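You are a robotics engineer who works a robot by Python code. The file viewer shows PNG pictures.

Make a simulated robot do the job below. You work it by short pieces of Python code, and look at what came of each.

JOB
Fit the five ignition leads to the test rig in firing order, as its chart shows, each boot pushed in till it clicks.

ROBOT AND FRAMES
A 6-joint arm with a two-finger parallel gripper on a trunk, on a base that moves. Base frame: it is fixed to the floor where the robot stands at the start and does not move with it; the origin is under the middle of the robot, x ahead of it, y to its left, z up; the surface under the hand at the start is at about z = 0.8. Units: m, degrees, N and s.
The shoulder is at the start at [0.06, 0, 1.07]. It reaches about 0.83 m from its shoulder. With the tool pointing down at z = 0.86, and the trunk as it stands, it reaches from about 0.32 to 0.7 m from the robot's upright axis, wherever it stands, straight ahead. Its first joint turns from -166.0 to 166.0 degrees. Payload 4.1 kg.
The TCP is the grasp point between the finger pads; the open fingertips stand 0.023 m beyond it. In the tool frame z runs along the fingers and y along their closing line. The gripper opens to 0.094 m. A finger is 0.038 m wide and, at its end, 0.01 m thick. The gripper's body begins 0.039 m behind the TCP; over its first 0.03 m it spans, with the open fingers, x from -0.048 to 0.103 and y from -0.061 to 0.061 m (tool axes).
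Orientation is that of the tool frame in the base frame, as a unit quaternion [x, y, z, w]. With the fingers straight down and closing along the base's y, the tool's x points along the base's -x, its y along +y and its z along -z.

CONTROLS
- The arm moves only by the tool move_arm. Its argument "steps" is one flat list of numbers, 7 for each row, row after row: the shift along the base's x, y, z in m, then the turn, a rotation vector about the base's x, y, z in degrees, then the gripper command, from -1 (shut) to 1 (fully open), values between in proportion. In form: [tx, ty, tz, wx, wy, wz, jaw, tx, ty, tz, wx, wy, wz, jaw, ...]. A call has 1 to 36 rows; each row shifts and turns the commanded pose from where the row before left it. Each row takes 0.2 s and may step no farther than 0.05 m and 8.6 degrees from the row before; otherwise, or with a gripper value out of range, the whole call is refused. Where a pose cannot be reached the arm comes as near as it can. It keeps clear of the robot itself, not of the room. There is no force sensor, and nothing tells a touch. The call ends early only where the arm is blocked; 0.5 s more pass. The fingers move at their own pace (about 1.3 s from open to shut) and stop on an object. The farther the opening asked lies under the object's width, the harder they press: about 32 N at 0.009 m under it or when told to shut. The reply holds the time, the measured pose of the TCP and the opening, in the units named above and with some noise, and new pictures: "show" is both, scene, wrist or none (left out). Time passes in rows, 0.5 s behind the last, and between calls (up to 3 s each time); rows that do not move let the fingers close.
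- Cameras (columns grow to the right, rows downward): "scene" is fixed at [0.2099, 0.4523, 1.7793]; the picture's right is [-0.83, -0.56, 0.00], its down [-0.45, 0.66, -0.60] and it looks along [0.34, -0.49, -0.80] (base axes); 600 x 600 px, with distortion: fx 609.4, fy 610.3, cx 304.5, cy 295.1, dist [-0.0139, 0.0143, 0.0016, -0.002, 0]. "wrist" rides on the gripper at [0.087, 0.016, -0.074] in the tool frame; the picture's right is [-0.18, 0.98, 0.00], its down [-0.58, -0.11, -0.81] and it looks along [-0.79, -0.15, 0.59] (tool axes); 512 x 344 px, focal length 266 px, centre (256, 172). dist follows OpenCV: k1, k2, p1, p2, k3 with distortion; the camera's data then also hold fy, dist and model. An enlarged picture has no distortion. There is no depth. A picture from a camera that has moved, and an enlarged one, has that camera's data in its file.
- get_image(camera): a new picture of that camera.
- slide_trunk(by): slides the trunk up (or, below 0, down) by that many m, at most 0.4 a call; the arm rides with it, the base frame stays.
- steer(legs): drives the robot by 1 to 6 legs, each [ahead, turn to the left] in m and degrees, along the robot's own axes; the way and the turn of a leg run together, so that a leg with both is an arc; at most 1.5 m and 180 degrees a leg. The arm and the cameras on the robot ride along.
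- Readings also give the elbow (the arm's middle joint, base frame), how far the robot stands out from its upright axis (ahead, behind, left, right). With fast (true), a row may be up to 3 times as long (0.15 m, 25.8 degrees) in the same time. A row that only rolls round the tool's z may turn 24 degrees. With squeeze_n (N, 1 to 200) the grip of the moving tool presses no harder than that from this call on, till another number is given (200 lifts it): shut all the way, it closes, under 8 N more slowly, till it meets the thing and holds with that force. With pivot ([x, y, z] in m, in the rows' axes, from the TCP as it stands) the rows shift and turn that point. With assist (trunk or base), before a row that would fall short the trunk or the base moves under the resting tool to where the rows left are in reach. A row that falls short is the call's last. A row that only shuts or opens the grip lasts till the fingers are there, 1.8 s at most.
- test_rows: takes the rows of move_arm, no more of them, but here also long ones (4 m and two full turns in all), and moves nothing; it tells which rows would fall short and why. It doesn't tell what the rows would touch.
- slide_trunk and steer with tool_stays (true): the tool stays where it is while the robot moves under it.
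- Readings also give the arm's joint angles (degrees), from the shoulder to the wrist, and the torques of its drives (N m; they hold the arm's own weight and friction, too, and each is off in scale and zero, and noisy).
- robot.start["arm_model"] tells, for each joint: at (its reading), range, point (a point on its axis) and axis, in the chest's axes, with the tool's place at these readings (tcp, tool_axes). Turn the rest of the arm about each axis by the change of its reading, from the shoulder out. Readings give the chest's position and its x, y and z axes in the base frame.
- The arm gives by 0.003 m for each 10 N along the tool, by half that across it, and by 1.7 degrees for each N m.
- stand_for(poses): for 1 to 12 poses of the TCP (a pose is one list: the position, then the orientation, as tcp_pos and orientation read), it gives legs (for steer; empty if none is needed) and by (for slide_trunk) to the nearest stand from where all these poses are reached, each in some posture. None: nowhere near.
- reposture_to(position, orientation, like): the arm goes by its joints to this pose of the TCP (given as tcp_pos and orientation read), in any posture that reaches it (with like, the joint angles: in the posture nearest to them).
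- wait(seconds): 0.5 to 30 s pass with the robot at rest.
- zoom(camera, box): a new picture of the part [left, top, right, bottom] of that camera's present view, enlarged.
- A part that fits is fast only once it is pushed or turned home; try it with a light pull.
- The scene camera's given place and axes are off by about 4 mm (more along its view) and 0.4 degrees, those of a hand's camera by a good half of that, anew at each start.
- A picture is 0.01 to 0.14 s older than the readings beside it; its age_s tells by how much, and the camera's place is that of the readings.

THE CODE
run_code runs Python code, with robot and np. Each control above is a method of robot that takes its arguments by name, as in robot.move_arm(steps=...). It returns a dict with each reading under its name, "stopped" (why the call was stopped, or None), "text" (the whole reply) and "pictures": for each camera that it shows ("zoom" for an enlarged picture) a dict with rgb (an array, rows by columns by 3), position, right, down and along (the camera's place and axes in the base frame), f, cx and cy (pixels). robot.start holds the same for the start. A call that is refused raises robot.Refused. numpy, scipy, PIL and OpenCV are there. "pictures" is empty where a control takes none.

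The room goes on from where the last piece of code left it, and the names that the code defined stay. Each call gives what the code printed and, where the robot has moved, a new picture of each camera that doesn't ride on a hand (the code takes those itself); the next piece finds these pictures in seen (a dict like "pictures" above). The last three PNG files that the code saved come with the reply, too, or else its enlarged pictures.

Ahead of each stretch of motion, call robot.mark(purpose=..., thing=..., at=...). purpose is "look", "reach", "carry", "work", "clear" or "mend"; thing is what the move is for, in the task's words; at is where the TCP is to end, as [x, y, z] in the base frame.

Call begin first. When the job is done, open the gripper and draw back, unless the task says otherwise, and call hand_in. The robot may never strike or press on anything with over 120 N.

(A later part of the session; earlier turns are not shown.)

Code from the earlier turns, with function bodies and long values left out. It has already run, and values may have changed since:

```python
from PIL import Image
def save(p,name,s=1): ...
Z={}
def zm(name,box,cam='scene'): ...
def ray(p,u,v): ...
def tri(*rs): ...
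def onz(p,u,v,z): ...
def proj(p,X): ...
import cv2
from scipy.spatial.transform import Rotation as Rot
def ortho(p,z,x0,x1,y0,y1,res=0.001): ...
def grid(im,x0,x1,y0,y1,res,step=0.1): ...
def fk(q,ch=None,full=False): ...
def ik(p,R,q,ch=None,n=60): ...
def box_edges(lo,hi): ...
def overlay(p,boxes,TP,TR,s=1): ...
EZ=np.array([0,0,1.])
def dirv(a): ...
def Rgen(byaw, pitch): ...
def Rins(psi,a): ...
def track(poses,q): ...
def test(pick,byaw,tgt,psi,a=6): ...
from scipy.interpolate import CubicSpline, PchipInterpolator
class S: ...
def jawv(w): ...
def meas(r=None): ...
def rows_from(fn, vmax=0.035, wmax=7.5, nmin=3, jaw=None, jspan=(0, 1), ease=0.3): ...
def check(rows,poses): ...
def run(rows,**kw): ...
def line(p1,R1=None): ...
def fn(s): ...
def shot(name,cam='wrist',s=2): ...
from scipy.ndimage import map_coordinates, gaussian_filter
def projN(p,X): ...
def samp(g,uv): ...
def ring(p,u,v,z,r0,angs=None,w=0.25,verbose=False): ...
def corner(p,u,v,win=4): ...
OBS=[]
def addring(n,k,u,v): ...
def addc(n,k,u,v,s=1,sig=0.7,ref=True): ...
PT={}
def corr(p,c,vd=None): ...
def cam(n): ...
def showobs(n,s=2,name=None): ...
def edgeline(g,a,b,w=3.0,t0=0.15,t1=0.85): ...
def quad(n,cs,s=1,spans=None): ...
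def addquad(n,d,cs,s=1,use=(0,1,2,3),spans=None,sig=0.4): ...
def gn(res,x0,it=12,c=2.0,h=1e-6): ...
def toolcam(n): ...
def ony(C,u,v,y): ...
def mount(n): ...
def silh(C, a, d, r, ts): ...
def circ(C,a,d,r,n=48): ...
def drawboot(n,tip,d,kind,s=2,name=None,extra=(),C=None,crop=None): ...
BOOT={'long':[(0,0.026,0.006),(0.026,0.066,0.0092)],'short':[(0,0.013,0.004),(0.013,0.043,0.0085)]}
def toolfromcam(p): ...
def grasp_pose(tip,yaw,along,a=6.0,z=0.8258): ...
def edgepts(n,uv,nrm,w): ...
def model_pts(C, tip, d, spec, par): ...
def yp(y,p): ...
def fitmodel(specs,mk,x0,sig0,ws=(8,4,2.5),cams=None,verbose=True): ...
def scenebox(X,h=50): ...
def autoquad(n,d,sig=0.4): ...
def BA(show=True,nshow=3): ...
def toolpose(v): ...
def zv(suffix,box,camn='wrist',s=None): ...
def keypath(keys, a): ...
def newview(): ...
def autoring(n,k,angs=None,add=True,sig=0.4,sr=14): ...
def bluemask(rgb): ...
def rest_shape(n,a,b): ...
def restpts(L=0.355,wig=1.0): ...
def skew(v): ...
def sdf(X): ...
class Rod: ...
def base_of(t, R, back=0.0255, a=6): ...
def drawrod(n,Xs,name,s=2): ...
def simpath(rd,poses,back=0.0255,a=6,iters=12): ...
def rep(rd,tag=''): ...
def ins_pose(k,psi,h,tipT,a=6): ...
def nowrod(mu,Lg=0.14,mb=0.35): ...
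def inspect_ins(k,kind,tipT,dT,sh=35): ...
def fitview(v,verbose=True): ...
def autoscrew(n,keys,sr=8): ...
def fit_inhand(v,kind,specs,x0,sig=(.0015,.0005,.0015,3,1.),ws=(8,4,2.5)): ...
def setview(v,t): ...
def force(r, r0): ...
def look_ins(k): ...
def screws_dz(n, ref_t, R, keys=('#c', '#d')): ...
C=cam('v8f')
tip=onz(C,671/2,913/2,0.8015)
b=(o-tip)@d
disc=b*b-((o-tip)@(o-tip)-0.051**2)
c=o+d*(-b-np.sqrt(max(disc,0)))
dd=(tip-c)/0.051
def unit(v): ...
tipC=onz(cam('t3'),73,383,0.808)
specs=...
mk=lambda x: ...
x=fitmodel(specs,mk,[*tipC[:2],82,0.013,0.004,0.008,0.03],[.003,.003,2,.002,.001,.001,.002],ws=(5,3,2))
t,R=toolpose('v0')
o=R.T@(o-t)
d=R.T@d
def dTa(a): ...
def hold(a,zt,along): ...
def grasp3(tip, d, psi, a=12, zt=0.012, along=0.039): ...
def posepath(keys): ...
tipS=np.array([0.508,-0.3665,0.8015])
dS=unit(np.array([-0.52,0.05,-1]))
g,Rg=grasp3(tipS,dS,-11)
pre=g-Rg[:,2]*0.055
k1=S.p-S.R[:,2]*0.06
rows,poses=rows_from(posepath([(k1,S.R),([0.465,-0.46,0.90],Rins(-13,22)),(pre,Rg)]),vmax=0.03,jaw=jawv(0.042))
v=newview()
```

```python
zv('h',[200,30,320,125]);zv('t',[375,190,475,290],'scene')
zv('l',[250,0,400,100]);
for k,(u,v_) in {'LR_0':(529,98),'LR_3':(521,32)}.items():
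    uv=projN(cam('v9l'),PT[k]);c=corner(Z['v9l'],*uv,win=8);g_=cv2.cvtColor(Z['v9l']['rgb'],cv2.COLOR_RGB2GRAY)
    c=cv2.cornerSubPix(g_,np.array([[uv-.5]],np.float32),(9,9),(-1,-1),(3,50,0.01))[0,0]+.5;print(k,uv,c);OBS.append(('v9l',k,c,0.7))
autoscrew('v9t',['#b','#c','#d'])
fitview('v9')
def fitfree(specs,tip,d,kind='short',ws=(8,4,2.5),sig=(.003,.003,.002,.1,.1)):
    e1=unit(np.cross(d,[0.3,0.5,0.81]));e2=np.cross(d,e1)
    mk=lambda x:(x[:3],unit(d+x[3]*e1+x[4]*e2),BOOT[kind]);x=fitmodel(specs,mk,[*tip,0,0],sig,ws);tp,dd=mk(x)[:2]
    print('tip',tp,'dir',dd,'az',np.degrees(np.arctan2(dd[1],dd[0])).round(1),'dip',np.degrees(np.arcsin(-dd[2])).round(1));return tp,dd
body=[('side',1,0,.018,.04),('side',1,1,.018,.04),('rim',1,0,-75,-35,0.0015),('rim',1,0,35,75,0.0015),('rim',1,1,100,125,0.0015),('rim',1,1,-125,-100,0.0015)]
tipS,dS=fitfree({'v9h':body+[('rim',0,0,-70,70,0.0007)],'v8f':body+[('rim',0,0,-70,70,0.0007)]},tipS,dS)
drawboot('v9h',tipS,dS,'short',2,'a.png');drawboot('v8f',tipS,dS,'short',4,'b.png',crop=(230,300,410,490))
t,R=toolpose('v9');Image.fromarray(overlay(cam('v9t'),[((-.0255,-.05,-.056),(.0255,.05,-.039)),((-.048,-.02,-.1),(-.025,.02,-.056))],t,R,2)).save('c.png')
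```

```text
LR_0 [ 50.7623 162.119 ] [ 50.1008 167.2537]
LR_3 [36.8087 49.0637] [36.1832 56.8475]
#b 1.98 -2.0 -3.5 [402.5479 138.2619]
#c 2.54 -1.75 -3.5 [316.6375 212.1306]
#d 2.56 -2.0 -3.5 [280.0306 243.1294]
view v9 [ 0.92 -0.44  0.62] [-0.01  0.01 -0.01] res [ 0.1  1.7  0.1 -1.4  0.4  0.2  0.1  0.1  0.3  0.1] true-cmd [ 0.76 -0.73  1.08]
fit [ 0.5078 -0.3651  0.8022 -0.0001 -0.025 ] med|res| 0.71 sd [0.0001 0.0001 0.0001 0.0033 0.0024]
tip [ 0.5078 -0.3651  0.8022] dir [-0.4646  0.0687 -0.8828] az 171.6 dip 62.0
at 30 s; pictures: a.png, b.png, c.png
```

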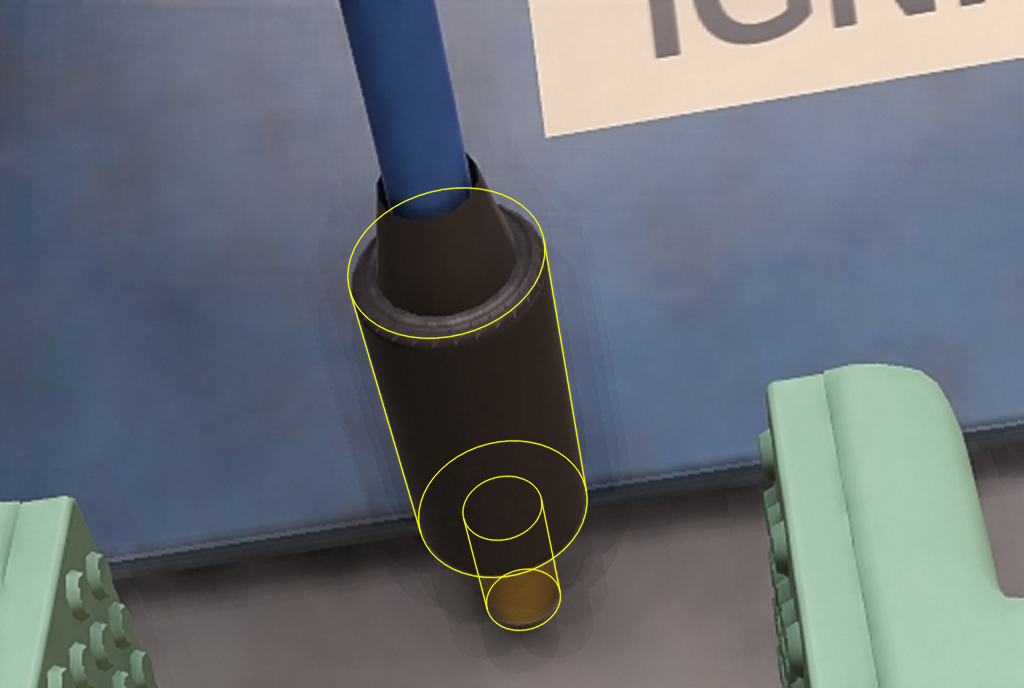

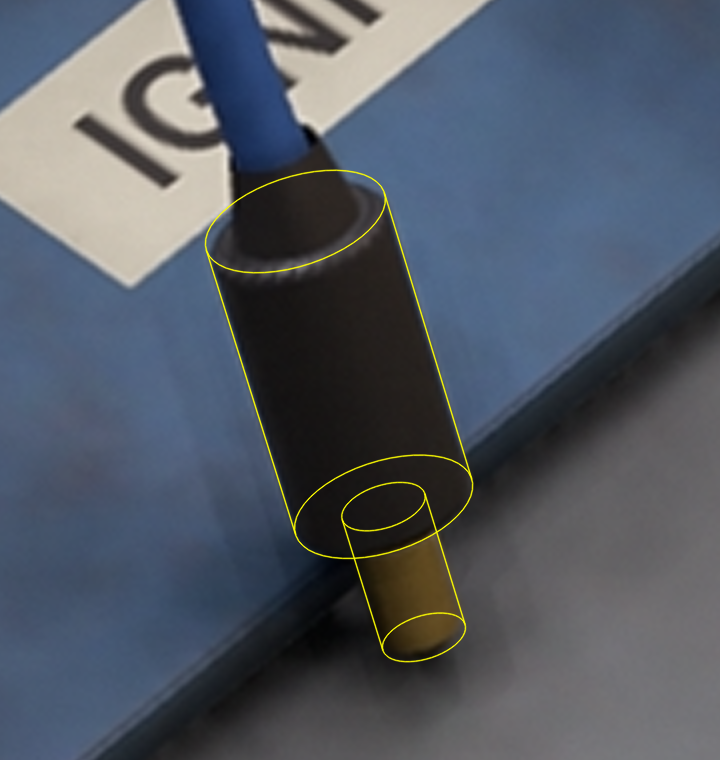

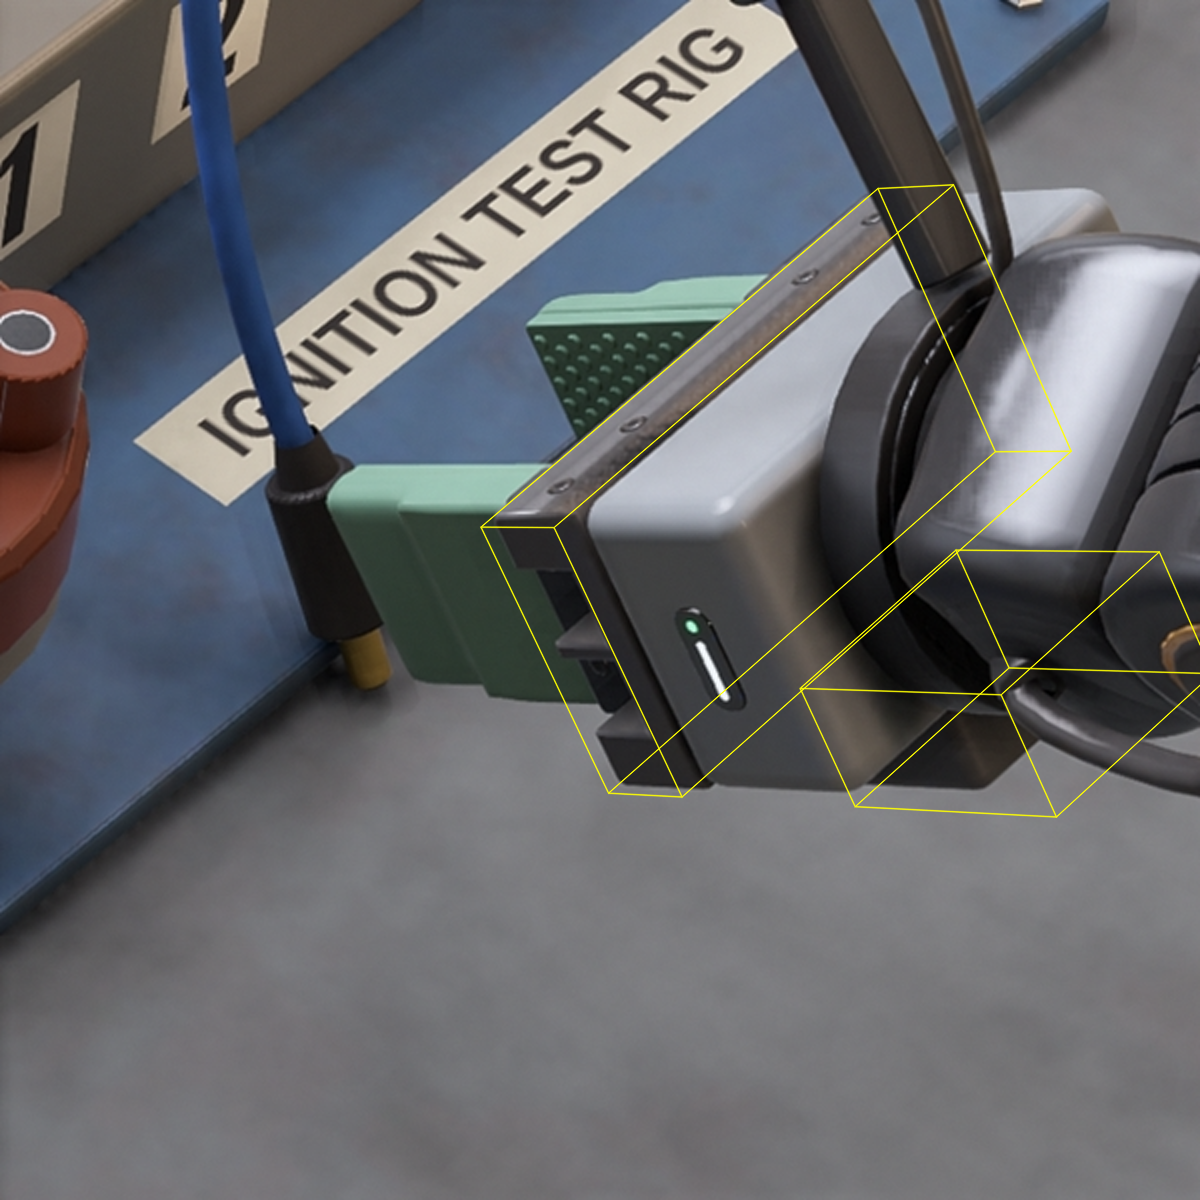

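```python
BOOT['short']=[(0,0.0138,0.00375),(0.0138,0.0435,0.008)]
S.bias=toolpose('v9')[0]-S.p
g,Rg=grasp3(tipS,dS,-11);g=g-S.bias
print('low corner',(g+Rg@[-0.019,0,0.023]))
rows,poses=rows_from(line(g,Rg),vmax=0.02,jaw=jawv(0.032));check(rows,poses)
robot.mark(purpose='reach',thing='short boot of the lead from well 4',at=[float(x) for x in g])
r=run(np.vstack([rows,[0,0,0,0,0,0,-1]]));v=newview()
tipT=hold(12,0.012,0.039);dT=dTa(12);t,R=toolpose(v)
n=zv('h',[195,85,335,195]);drawboot(n,t+R@tipT,R@dT,'short',2,'a.png')
```

```text
low corner [ 0.5214 -0.3669  0.814 ]
rows 4 end q [ 46.  52.   0.  98. 119.  29.  32.] margins [115.  66.  40.  44.  84. 140.] maxstep 4.0 ikerr 0.0
t 32.1 tcp [ 0.5155 -0.3645  0.8443] err mm [-0.7  0.7  1. ] rot [ 0.25  0.07 -0.16] w 0.0137 q [46.0, 52.2, 0.0, 98.1, 118.7, 29.1, 32.9] chest [-0.0004, -0.0005, 1.0701]
v10 tool [ 0.5161 -0.3655  0.8444] cam-cmd [-0.5 -1.   1.5] [ 0.26  0.08 -0.16]
at 32 s; pictures: scene, a.png
```

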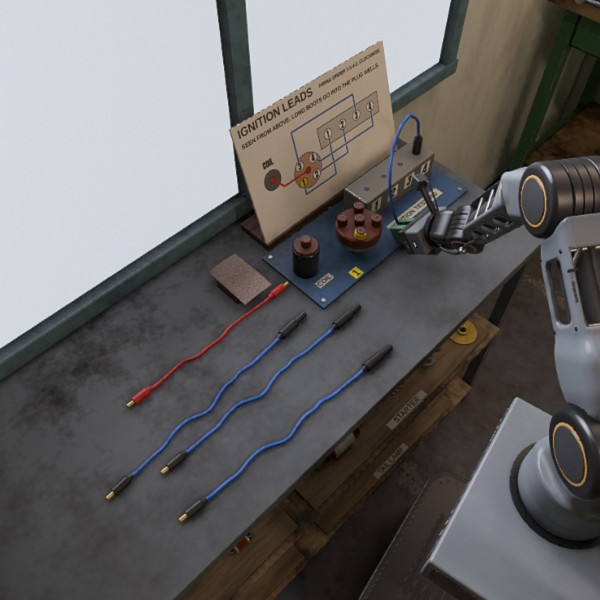

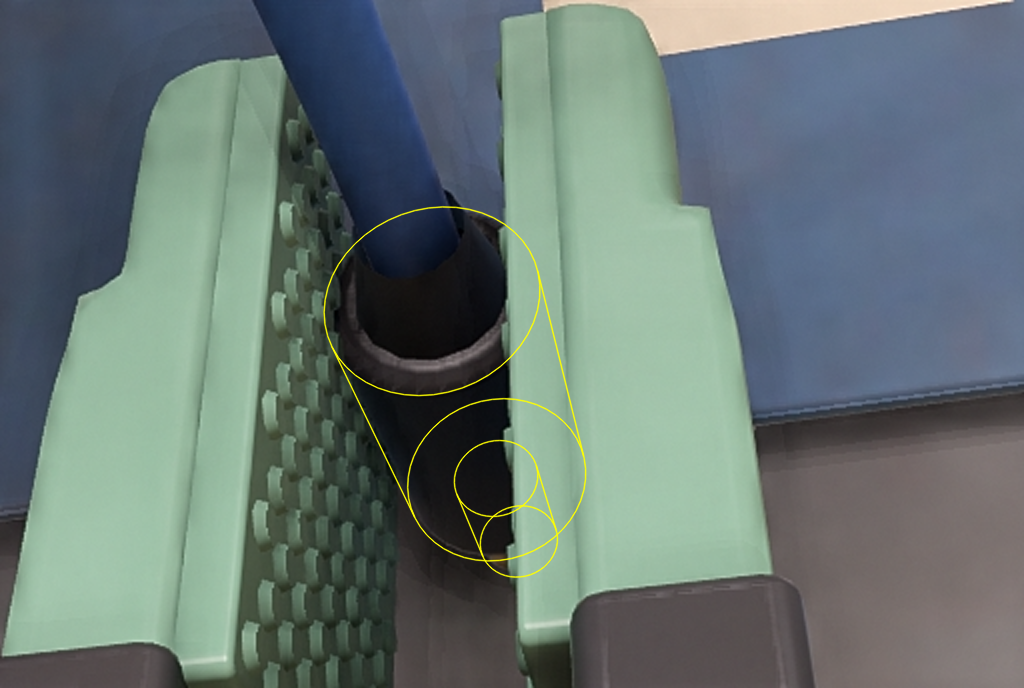

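```python
psi=-11
p1,R1=ins_pose('T4',psi,0.006,tipT,12);p1=p1-S.bias;print(p1)
rows,poses=rows_from(posepath([(S.p+[-0.005,0.001,0.05],Rins(-11,30)),([0.53,-0.345,0.955],Rins(psi,15)),([0.575,-0.322,0.957],R1),(p1,R1)]),vmax=0.025);Q=check(rows,poses)
print(np.array([p+R@tipT for p,R in poses]).round(3))
robot.mark(purpose='carry',thing='short boot of lead 4 to distributor tower 4',at=[float(x) for x in p1])
r=run(rows);rfree=r;v=newview();inspect_ins('T4','short',tipT,dT)
```

```text
[ 0.5967 -0.3227  0.9472]
rows 11 end q [ 38.  48.   0. 100. 144.  50.  18.] margins [116.  66.  39.  20.  62. 140.] maxstep 5.0 ikerr 0.0
[[ 0.507 -0.364  0.805]
 [ 0.506 -0.364  0.817]
 [ 0.508 -0.364  0.837]
 [ 0.512 -0.363  0.861]
 [ 0.52  -0.359  0.885]
 [ 0.532 -0.352  0.907]
 [ 0.552 -0.339  0.914]
 [ 0.574 -0.327  0.915]
 [ 0.594 -0.324  0.914]
 [ 0.605 -0.325  0.908]
 [ 0.608 -0.325  0.906]]
t 34.8 tcp [ 0.5971 -0.3229  0.9479] err mm [ 0.4 -0.2  0.7] rot [ 0.1  -0.26 -0.27] w 0.0137 q [38.3, 48.2, 0.0, 99.6, 144.6, 50.4, 18.6] chest [-0.0004, -0.0005, 1.0701]
v11 tool [ 0.5967 -0.3238  0.9485] cam-cmd [-1.8 -2.9  2.3] [ 0.23 -0.19 -0.14]
tip - socket mm [-0.65 -0.22  6.19] axis [ 0.0033  0.0039 -1.    ]
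at 35 s; pictures: scene, a.png, b.png, c.png
```

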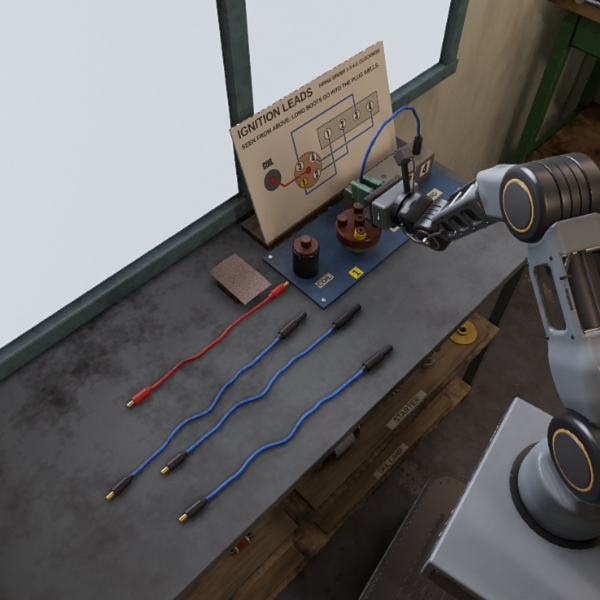

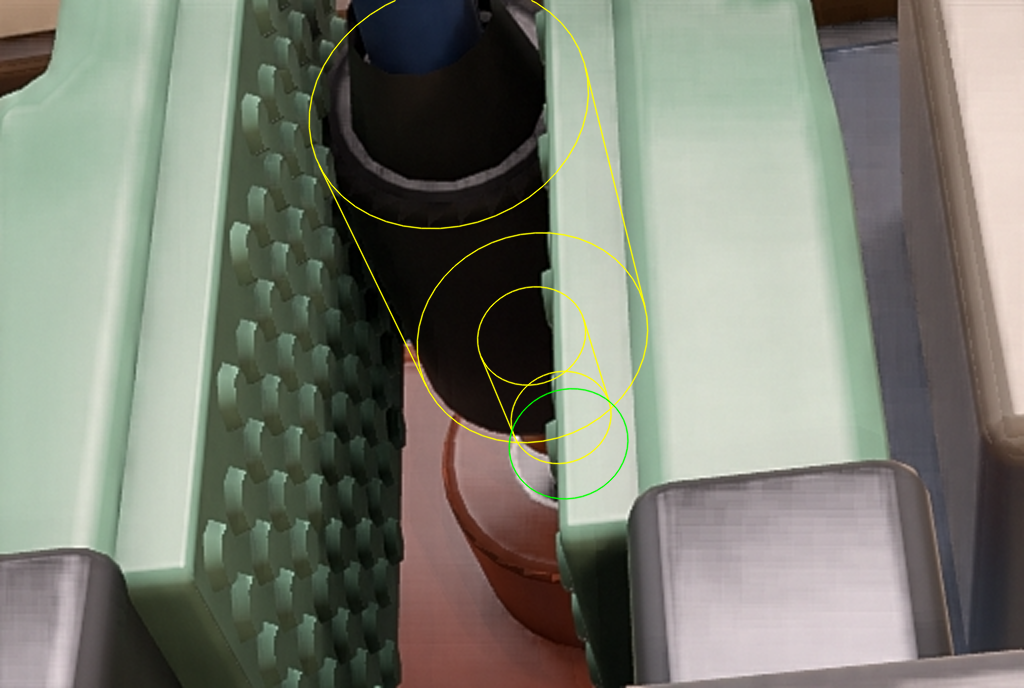

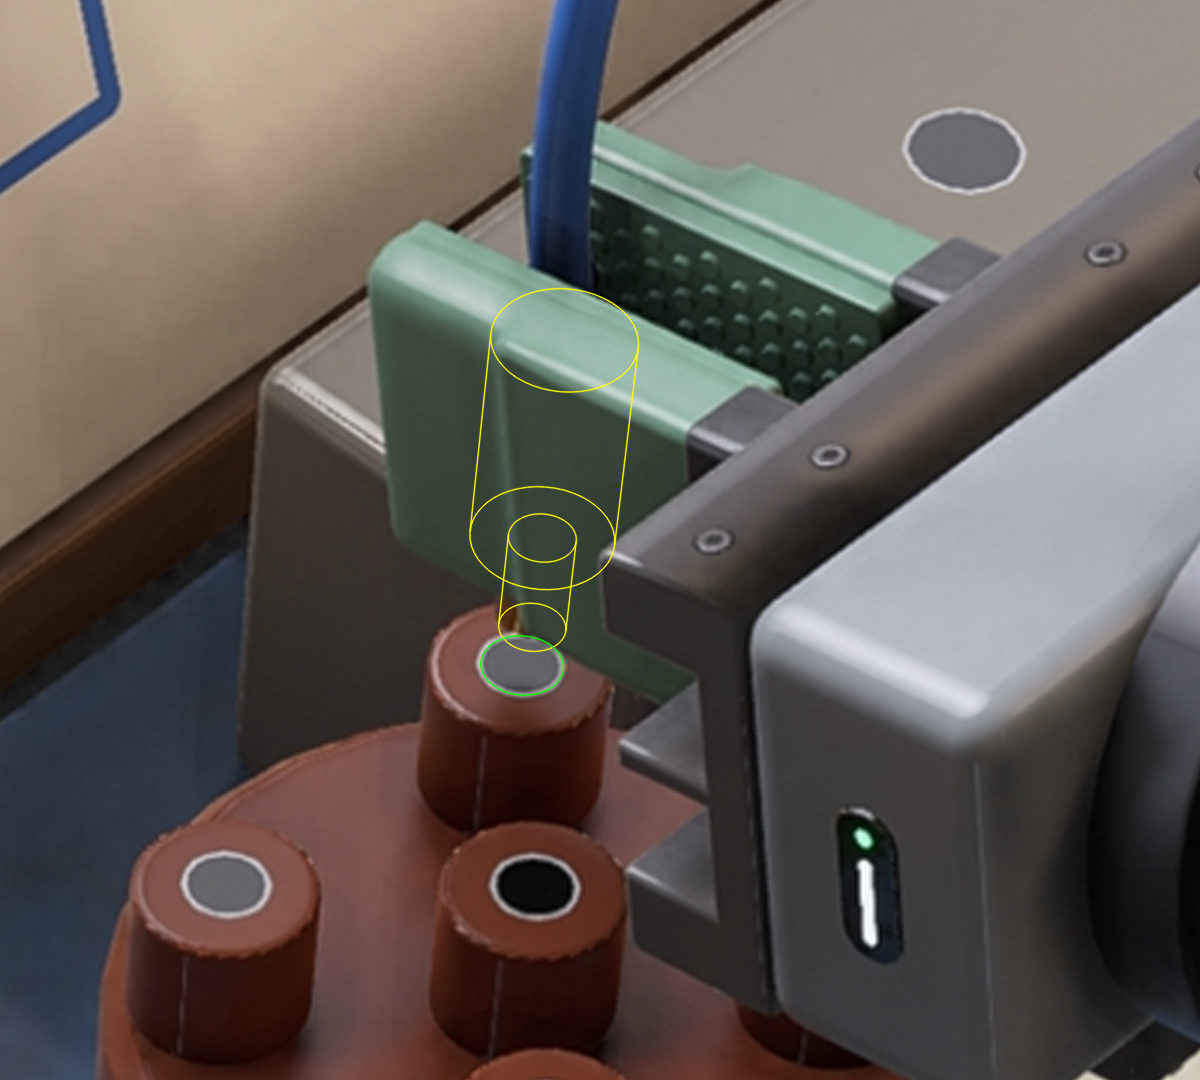

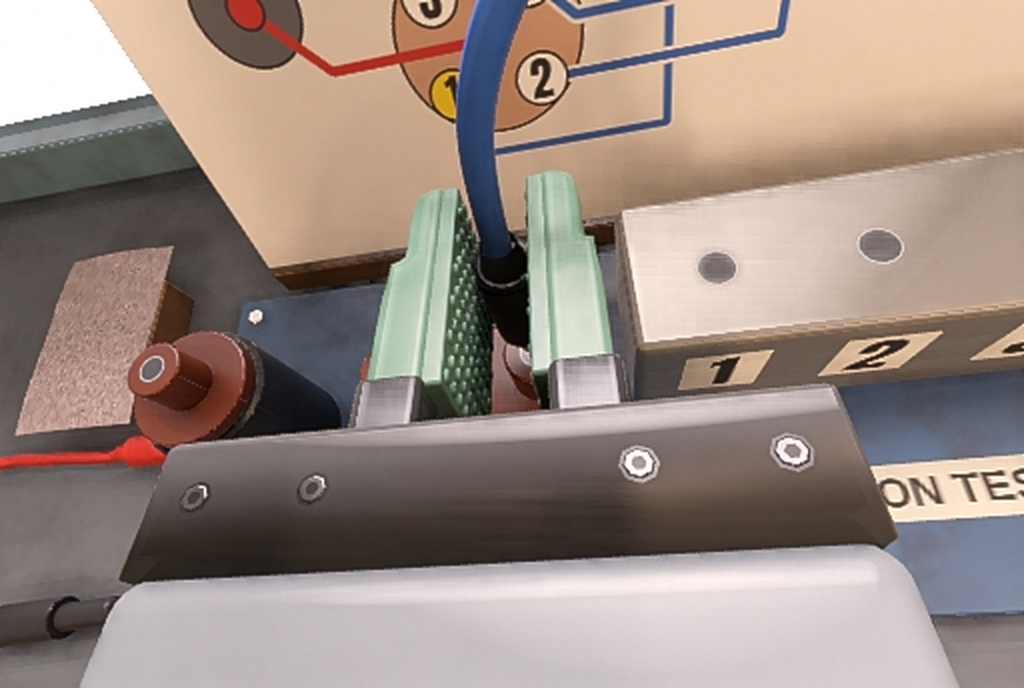

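```python
def ringzoom(k,h=42,**kw):
    v='v%d'%S.vid;u,w=projN(cam(v),PT[k]);b=[max(0,u-h),max(0,w-h*.67),min(512,u+h),min(344,w+h*.67)]
    n=zv('r'+k,b);return autoring(n,k,**kw)
def autoring(n,k,angs=None,add=True,sig=0.6,sr=22):
    C=cam(n);X=PT[k];r0=0.007 if k[0]=='W' else 0.0046
    g=gaussian_filter(Z[n]['rgb'].astype(float).min(2),0.8)
    th=np.radians(np.arange(0,360,8) if angs is None else angs);D=np.stack([np.cos(th),np.sin(th),0*th],-1)
    e=[projN(C,X+D*r0*f) for f in (1,0.85,1.15)]
    off=np.stack(np.meshgrid(np.arange(-sr,sr+.1,1),np.arange(-sr,sr+.1,1)),-1).reshape(-1,1,2)
    I=[samp(g,q[None]+off) for q in e];sc=np.clip(I[0]-I[1],-10,40).mean(1)+np.clip(I[0]-I[2],-10,25).mean(1)
    u,v=projN(C,X)+off[sc.argmax(),0]
    uv=ring(C,u,v,X[2],r0,angs,w=0.16,verbose=True);print('   ',n,k,'shift mm',((onz(C,*uv,X[2])-X)*1000).round(2))
    if add: OBS.append((n,k,uv,sig))
    return uv
for k in ['CO','W1','W2']: ringzoom(k)
autoscrew('v11t',['#b','#c','#d']);fitview('v11')
t10,R10=toolpose('v10');print('expected in hand',R10.T@(tipS-t10),R10.T@dS,tipT,dT)
n=zv('k',[225,125,310,190]);t,R=toolpose('v11')
drawboot(n,t+R@tipT,R@dT,'short',3,'a.png',[(PT['T4'],EZ,0.00462)])
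drawboot('v11t',t+R@tipT,R@dT,'short',10,'b.png',[(PT['T4'],EZ,0.00462)],crop=(250,290,340,370))
Image.fromarray(np.clip((Z[n]['rgb']/255.)**0.5*255,0,255).astype(np.uint8)).resize((1536,1032),Image.LANCZOS).save('c.png')
```

```text
ring [258.93 181.7 ] r 4.6 n 60 rms 0.045
    v11rCO CO shift mm [-1.31 -0.62  0.  ]
ring [252.48 181.38] r 6.95 n 38 rms 0.076
    v11rW1 W1 shift mm [-1.07  0.69  0.  ]
ring [251.15 181.66] r 6.93 n 60 rms 0.092
    v11rW2 W2 shift mm [-0.94  0.91  0.  ]
#b 1.87 -1.25 -4.25 [488.2139 202.9154]
#c 2.12 0.0 -4.0 [397.6029 270.9309]
#d 2.52 -2.25 -3.5 [356.513  299.9212]
view v11 [ 0.59 -0.31  0.98] [ 0.02  0.01 -0.02] res [-0.1  0.1  0.3 -0.4 -0.1  0.4  0.5  0.6 -0.9  0.3  1.4 -0.2] true-cmd [ 0.56 -1.4   2.22]
expected in hand [-0.0376  0.0005  0.0209] [-0.9777  0.005   0.2101] [-0.0381  0.      0.0201] [-0.9781  0.      0.2079]
at 40 s; pictures: a.png, b.png, c.png
```

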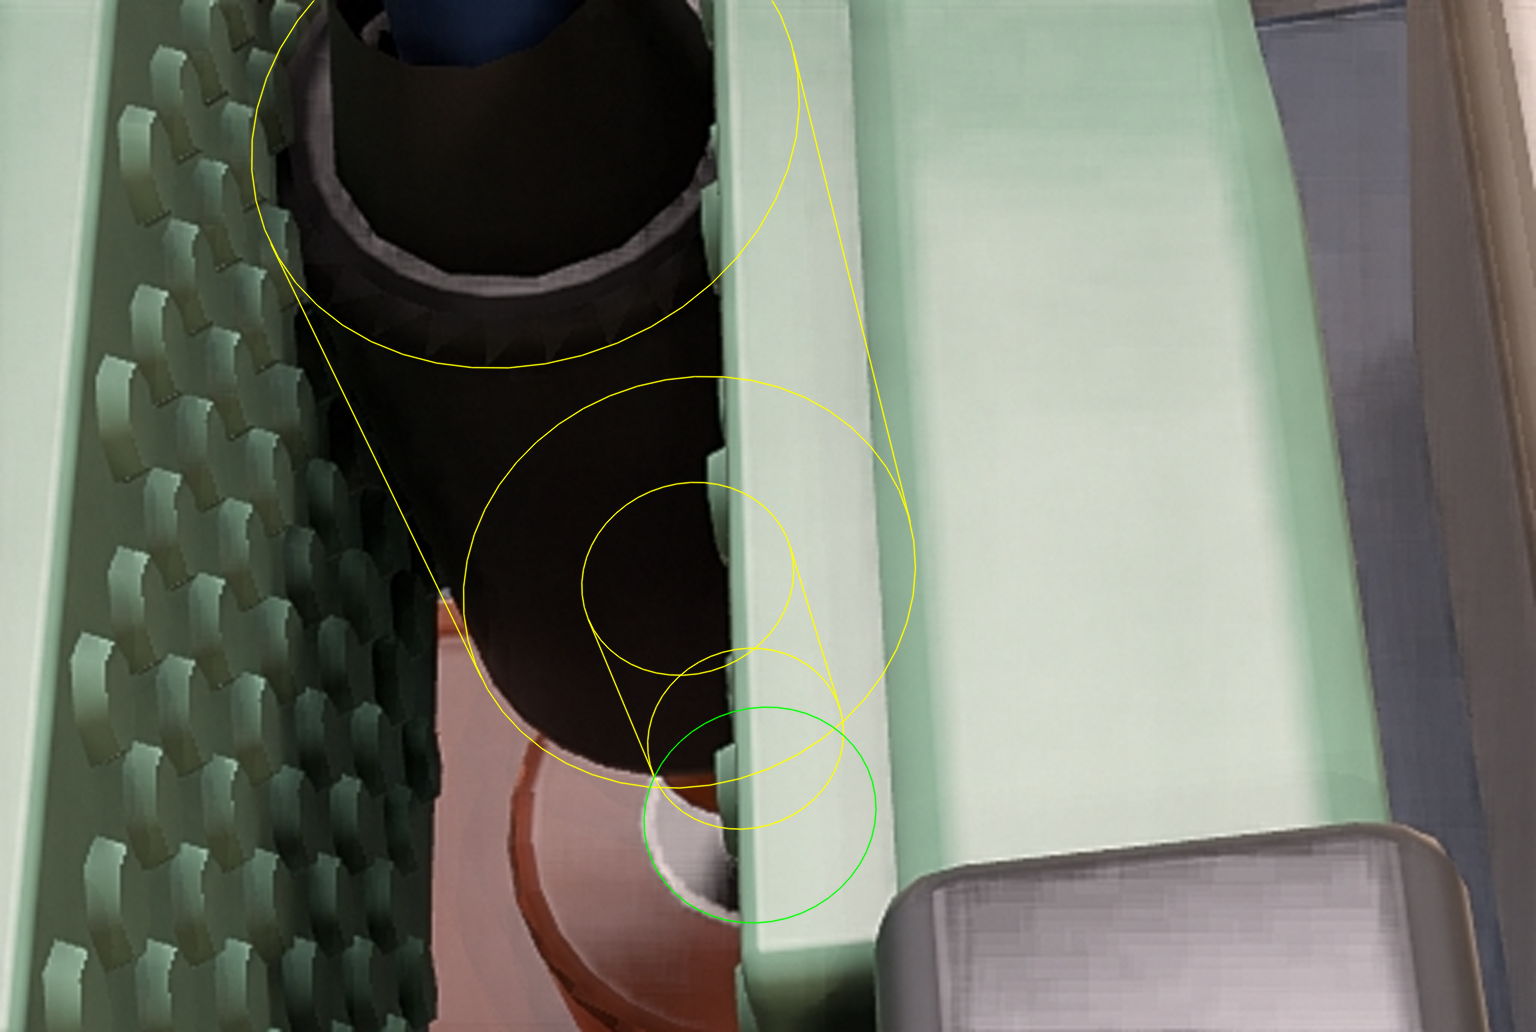

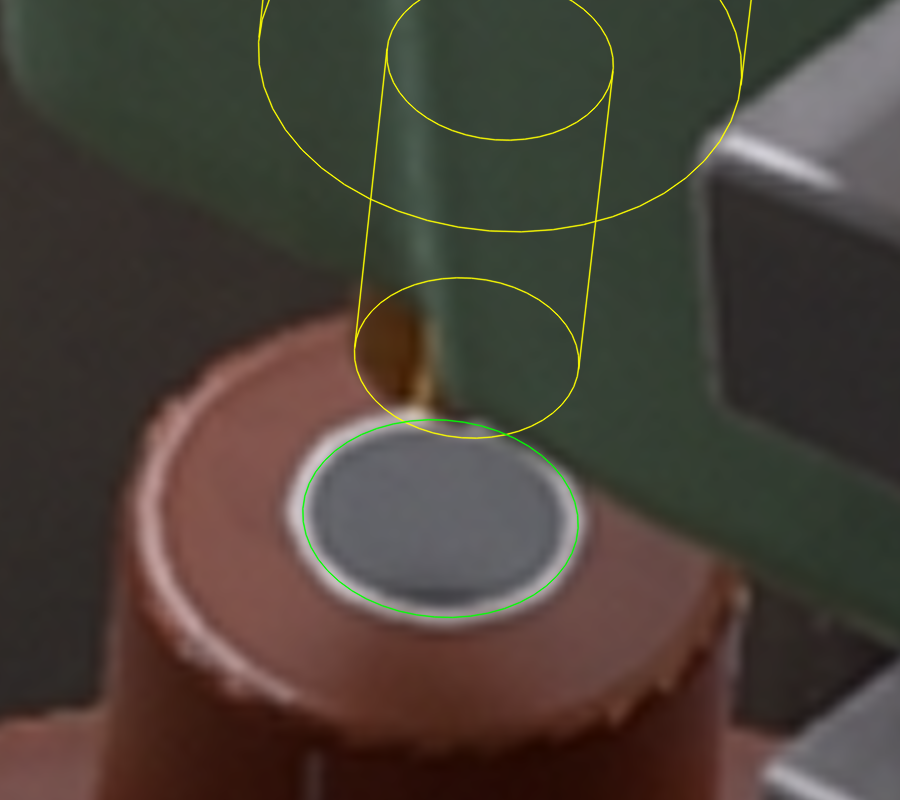

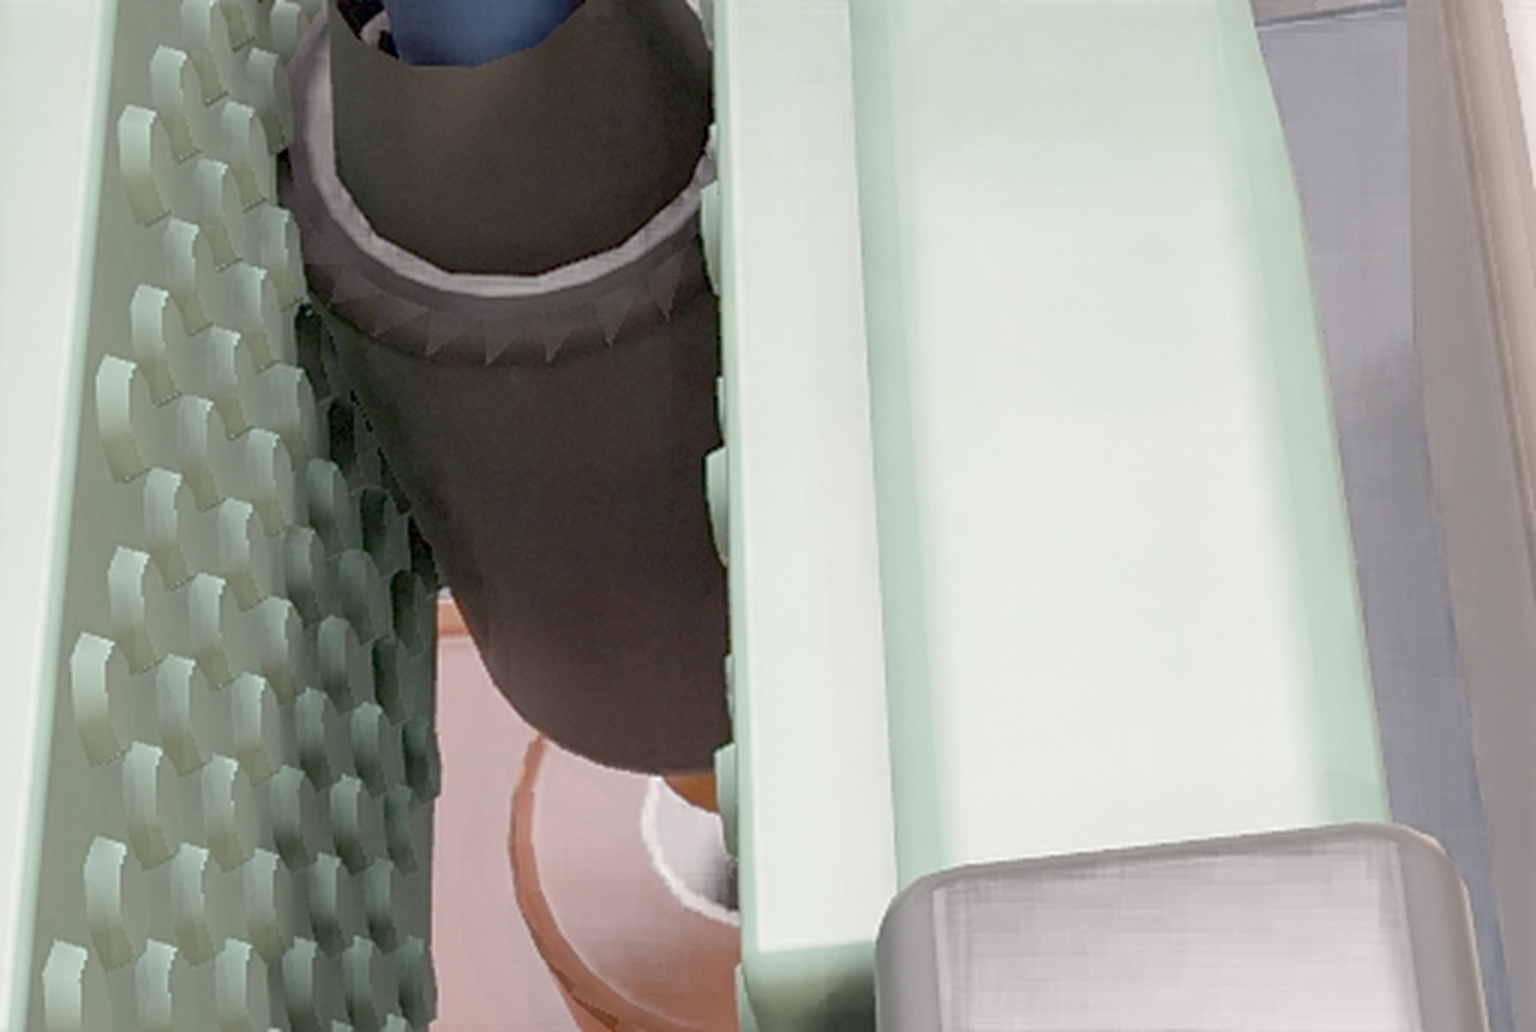

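```python
def down(dz,dxy=(0,0),step=0.004):
    n=int(np.ceil(abs(dz)/step));return [[dxy[0]/n,dxy[1]/n,dz/n,0,0,0,-1]]*n
def enter(corr_xy,h,depth=0.006):
    rows=[[corr_xy[0],corr_xy[1],-min(0.003,h/2),0,0,0,-1]]+down(-(h-min(0.003,h/2))-depth,step=0.0035)
    r=run(rows);F=force(r,rfree);lag=meas()[0][2]-S.p[2]-S.bias[2];print('entered? F',F.round(1),'lag mm',round(lag*1000,1));return F[2]>-8.5 and lag<0.0035
def press(rest,over=0.0095):
    r=run(down(-rest-over,(0.0003,0),step=0.004)+[[0,0,0,0,0,0,-1]]);F=force(r,rfree);lag=meas()[0][2]-S.p[2]-S.bias[2];print('pressed F',F.round(1),'lag mm',round(lag*1000,1),'over',over*1000);return lag
t,R=toolpose('v11');S.bias=t-S.p;tipT=tipT+[0,0.00025,0];e=t+R@tipT-PT['T4'];print(e*1000)
robot.mark(purpose='work',thing='push the short boot into distributor tower 4',at=[float(x) for x in S.p-e-EZ*0.014])
ok=enter(-e[:2]+[0.0003,0],e[2])
if ok: press(0.0138-0.006)
look_ins('T4')
```

```text
[-0.1257 -0.7715  7.1563]
t 40.9 tcp [ 0.5973 -0.3225  0.941 ] err mm [ 0.2 -0.6  6.9] rot [-0.09 -0.66 -0.09] w 0.0137 q [38.2, 49.9, 0.0, 98.9, 145.3, 51.7, 17.6] chest [-0.0003, 0.001, 1.0711]
entered? F [  1.6  -1.2 -12. ] lag mm 4.7
at 41 s; pictures: scene, c.png, b.png
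```

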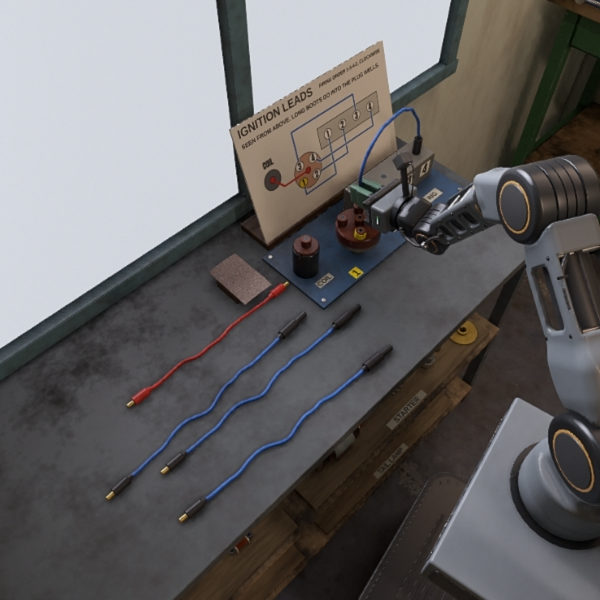

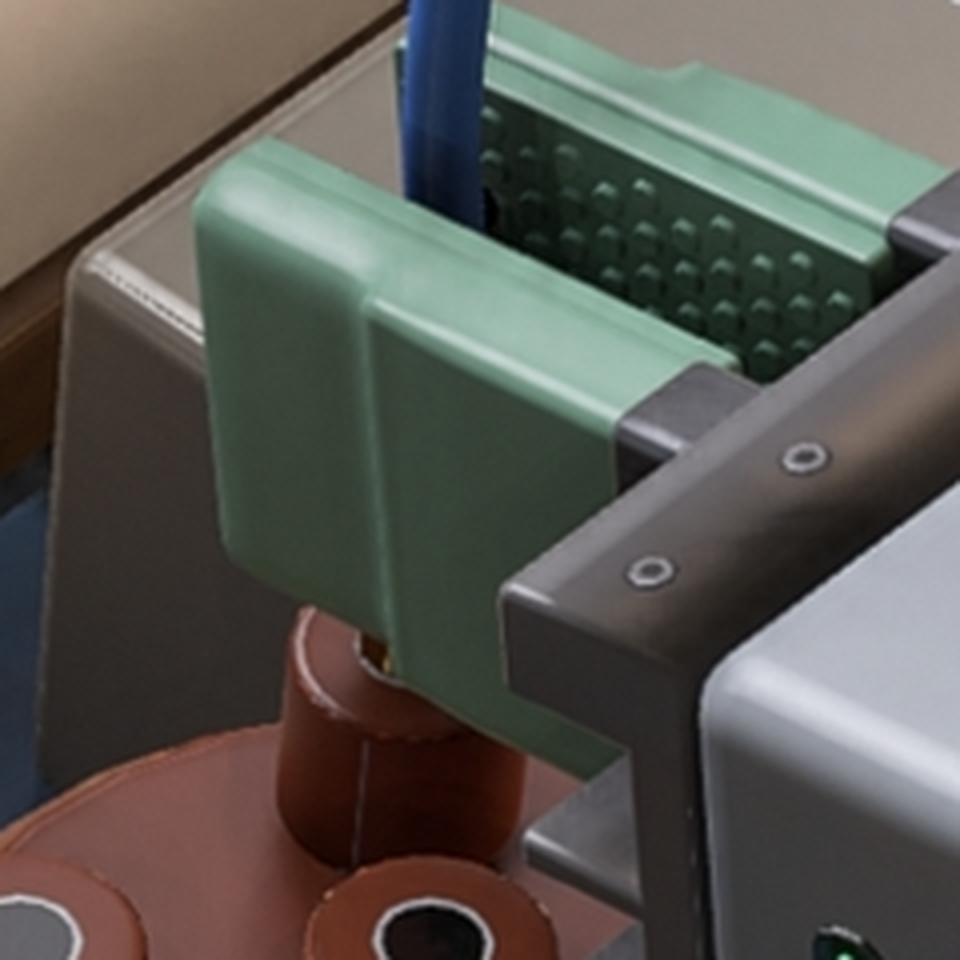

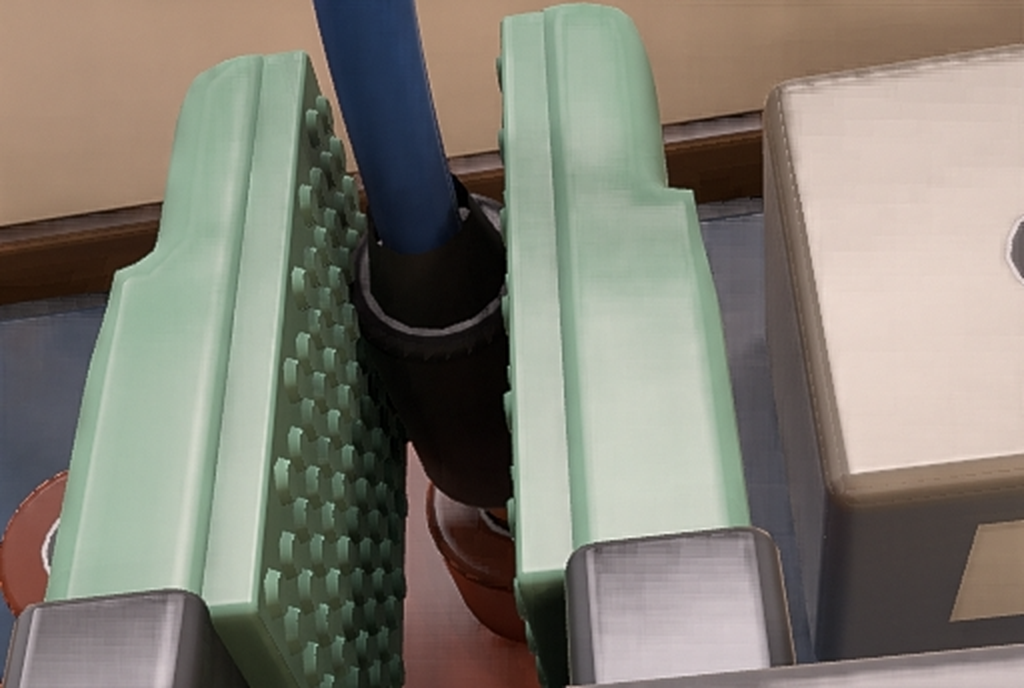

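```python
v=newview();setview(v,meas()[0]+[0,-0.0005,0.0005])
for k in ['CO','W1','W2']: ringzoom(k)
zv('t',scenebox(PT['T4']+EZ*0.02),'scene');autoscrew(v+'t',['#b','#c','#d']);fitview(v)
t,R=toolpose(v);print('tip-socket',(t+R@tipT-PT['T4'])*1000,R@dT)
n=zv('k',[225,125,310,190])
drawboot(n,t+R@tipT,R@dT,'short',6,'a.png',[(PT['T4'],EZ,0.00462)],crop=(130,170,300,330))
def gam(n,crop,s,name,g=0.55): Image.fromarray(np.clip((Z[n]['rgb'][crop[1]:crop[3],crop[0]:crop[2]]/255.)**g*255,0,255).astype(np.uint8)).resize(((crop[2]-crop[0])*s,(crop[3]-crop[1])*s),Image.LANCZOS).save(name)
gam(n,(130,170,300,330),6,'b.png');gam(v+'t',(255,310,335,380),12,'c.png')
```

```text
v12 tool [ 0.5971 -0.323   0.9392] cam-cmd [-1.3 -1.1  7.1] [ 0.07 -0.72 -0.1 ]
ring [248.61 172.69] r 4.66 n 60 rms 0.056
    v12rCO CO shift mm [0.17 0.77 0.  ]
ring [255.49 170.49] r 7.03 n 32 rms 0.124
    v12rW1 W1 shift mm [ 0.03 -0.09  0.  ]
ring [258.76 170.11] r 7.0 n 60 rms 0.089
    v12rW2 W2 shift mm [ 0.01 -0.4   0.  ]
#b 1.86 -2.25 -0.5 [482.2872 225.2155]
#c 2.39 -0.75 0.25 [392.3593 293.8371]
#d 2.81 -3.75 0.25 [350.7086 322.3688]
view v12 [ 0.4  -0.15 -0.64] [0.01 0.05 0.  ] res [-0.1  0.4  0.7 -0.3 -0.4  0.4  1.1  1.1 -0.4  0.3  2.6  0.3] true-cmd [ 0.56 -1.2   6.78]
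tip-socket [ 0.6551  0.0933 -1.3293] [ 0.0117  0.0013 -0.9999]
at 41 s; pictures: a.png, b.png, c.png
```

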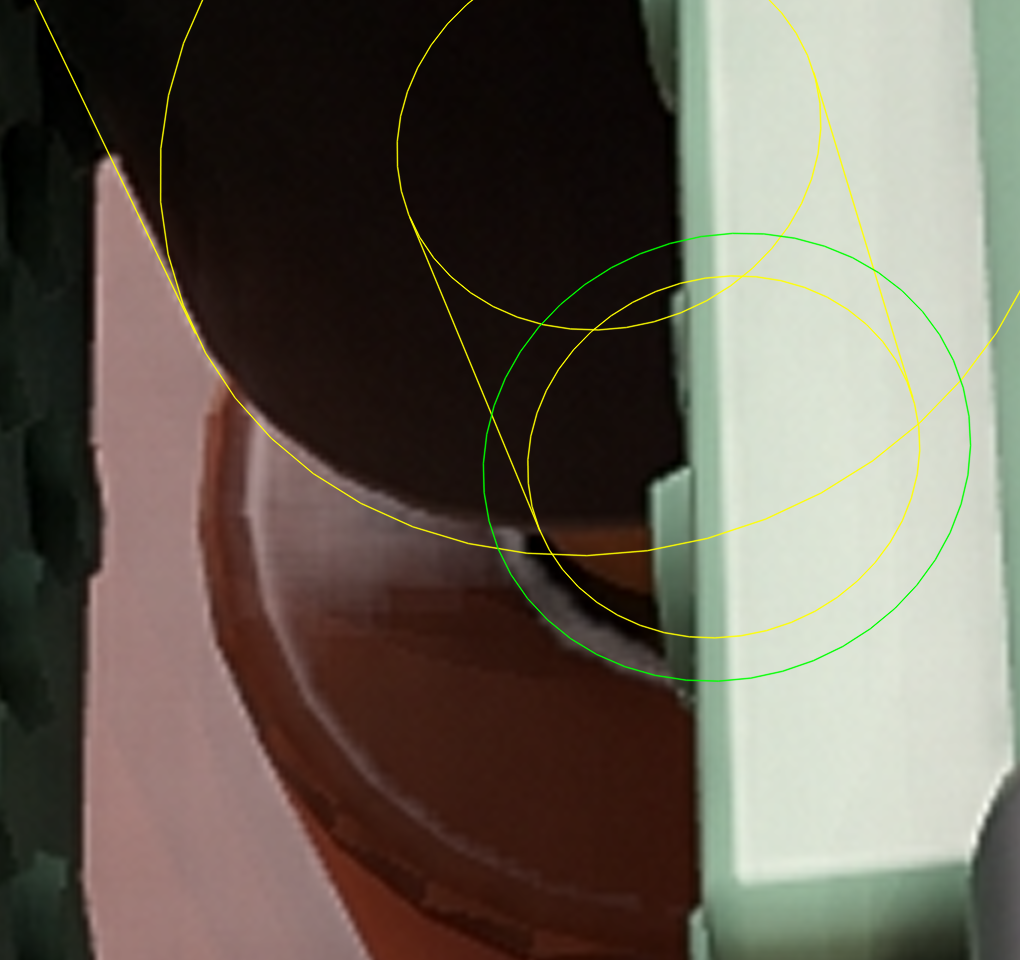

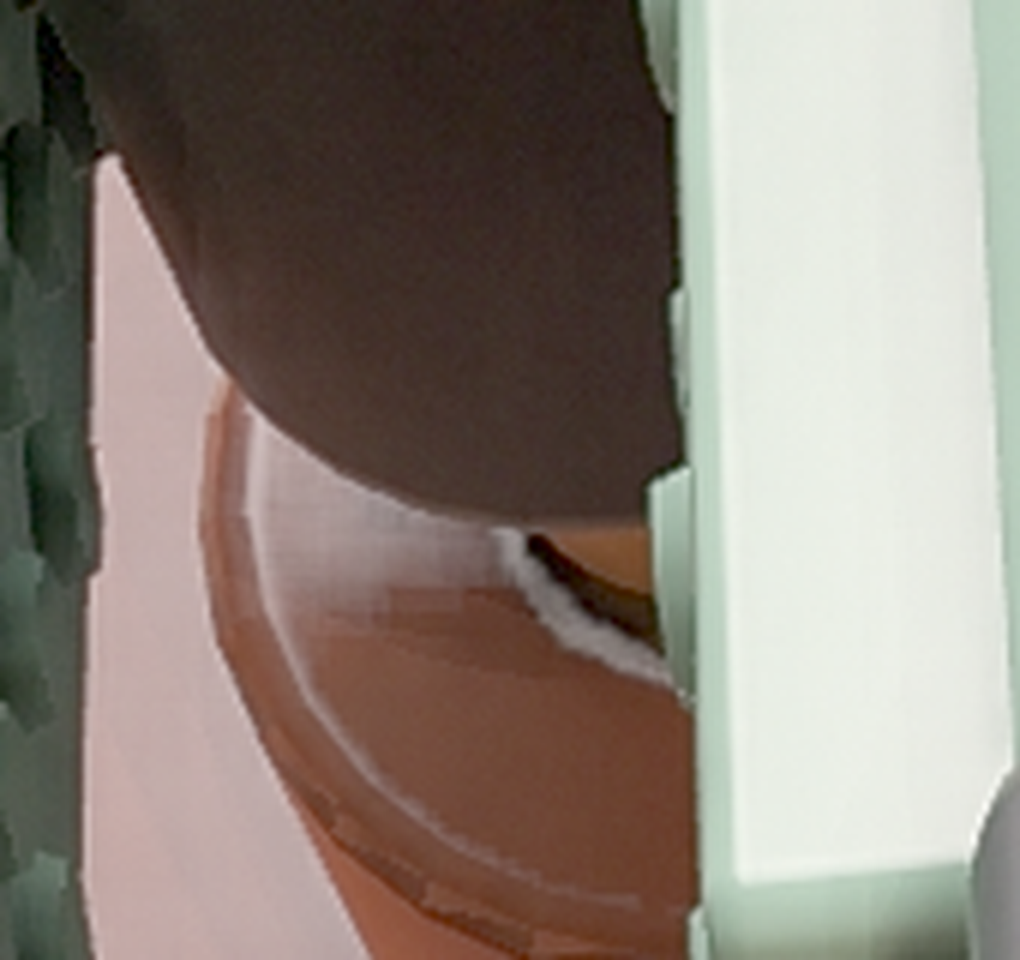

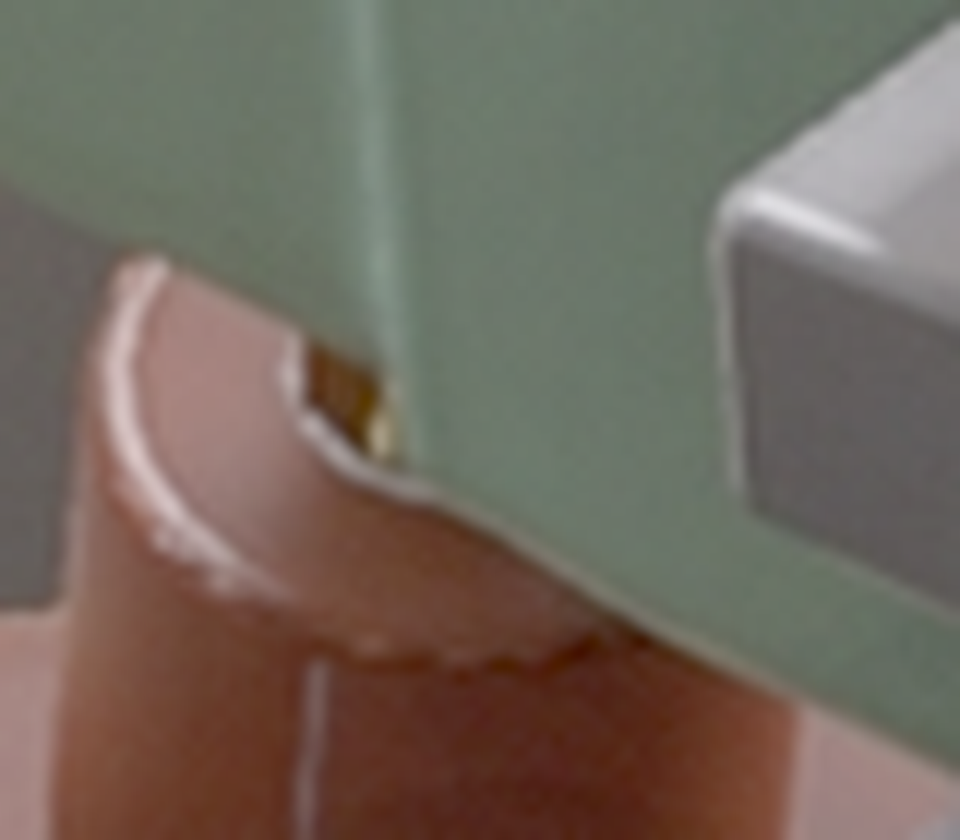

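```python
def entered():
    F=force(S.last,rfree);lag=meas()[0][2]-S.p[2]-S.bias[2];print('entered? F',F.round(1),'lag mm',round(lag*1000,1));return F[2]>-8.5 and lag<0.0035
r=run([[-0.0002,0,0.0045,0,0,0,-1],[-0.0004,-0.0001,0,0,0,0,-1],[0,0,-0.002,0,0,0,-1],[0,0,-0.0025,0,0,0,-1]])
ok=entered()
if ok: press(0.0138-0.006)
look_ins('T4')
```

```text
t 41.9 tcp [ 0.5975 -0.3221  0.9381] err mm [ 1.  -0.1  4. ] rot [-0.05 -0.25 -0.1 ] w 0.0137 q [38.2, 50.0, 0.0, 98.9, 145.3, 51.4, 17.4] chest [-0.0, 0.0006, 1.0709]
entered? F [-0.   1.2 -5. ] lag mm 1.8
t 43.3 tcp [ 0.5955 -0.3231  0.9273] err mm [-1.3 -1.1 10.5] rot [-0.28 -0.97 -0.08] w 0.0137 q [38.3, 52.0, 0.0, 98.0, 145.9, 52.9, 16.6] chest [-0.0023, 0.0007, 1.0703]
pressed F [ 10.9  -3.2 -29.6] lag mm 8.3 over 9.5
at 43 s; pictures: scene, c.png, b.png
```

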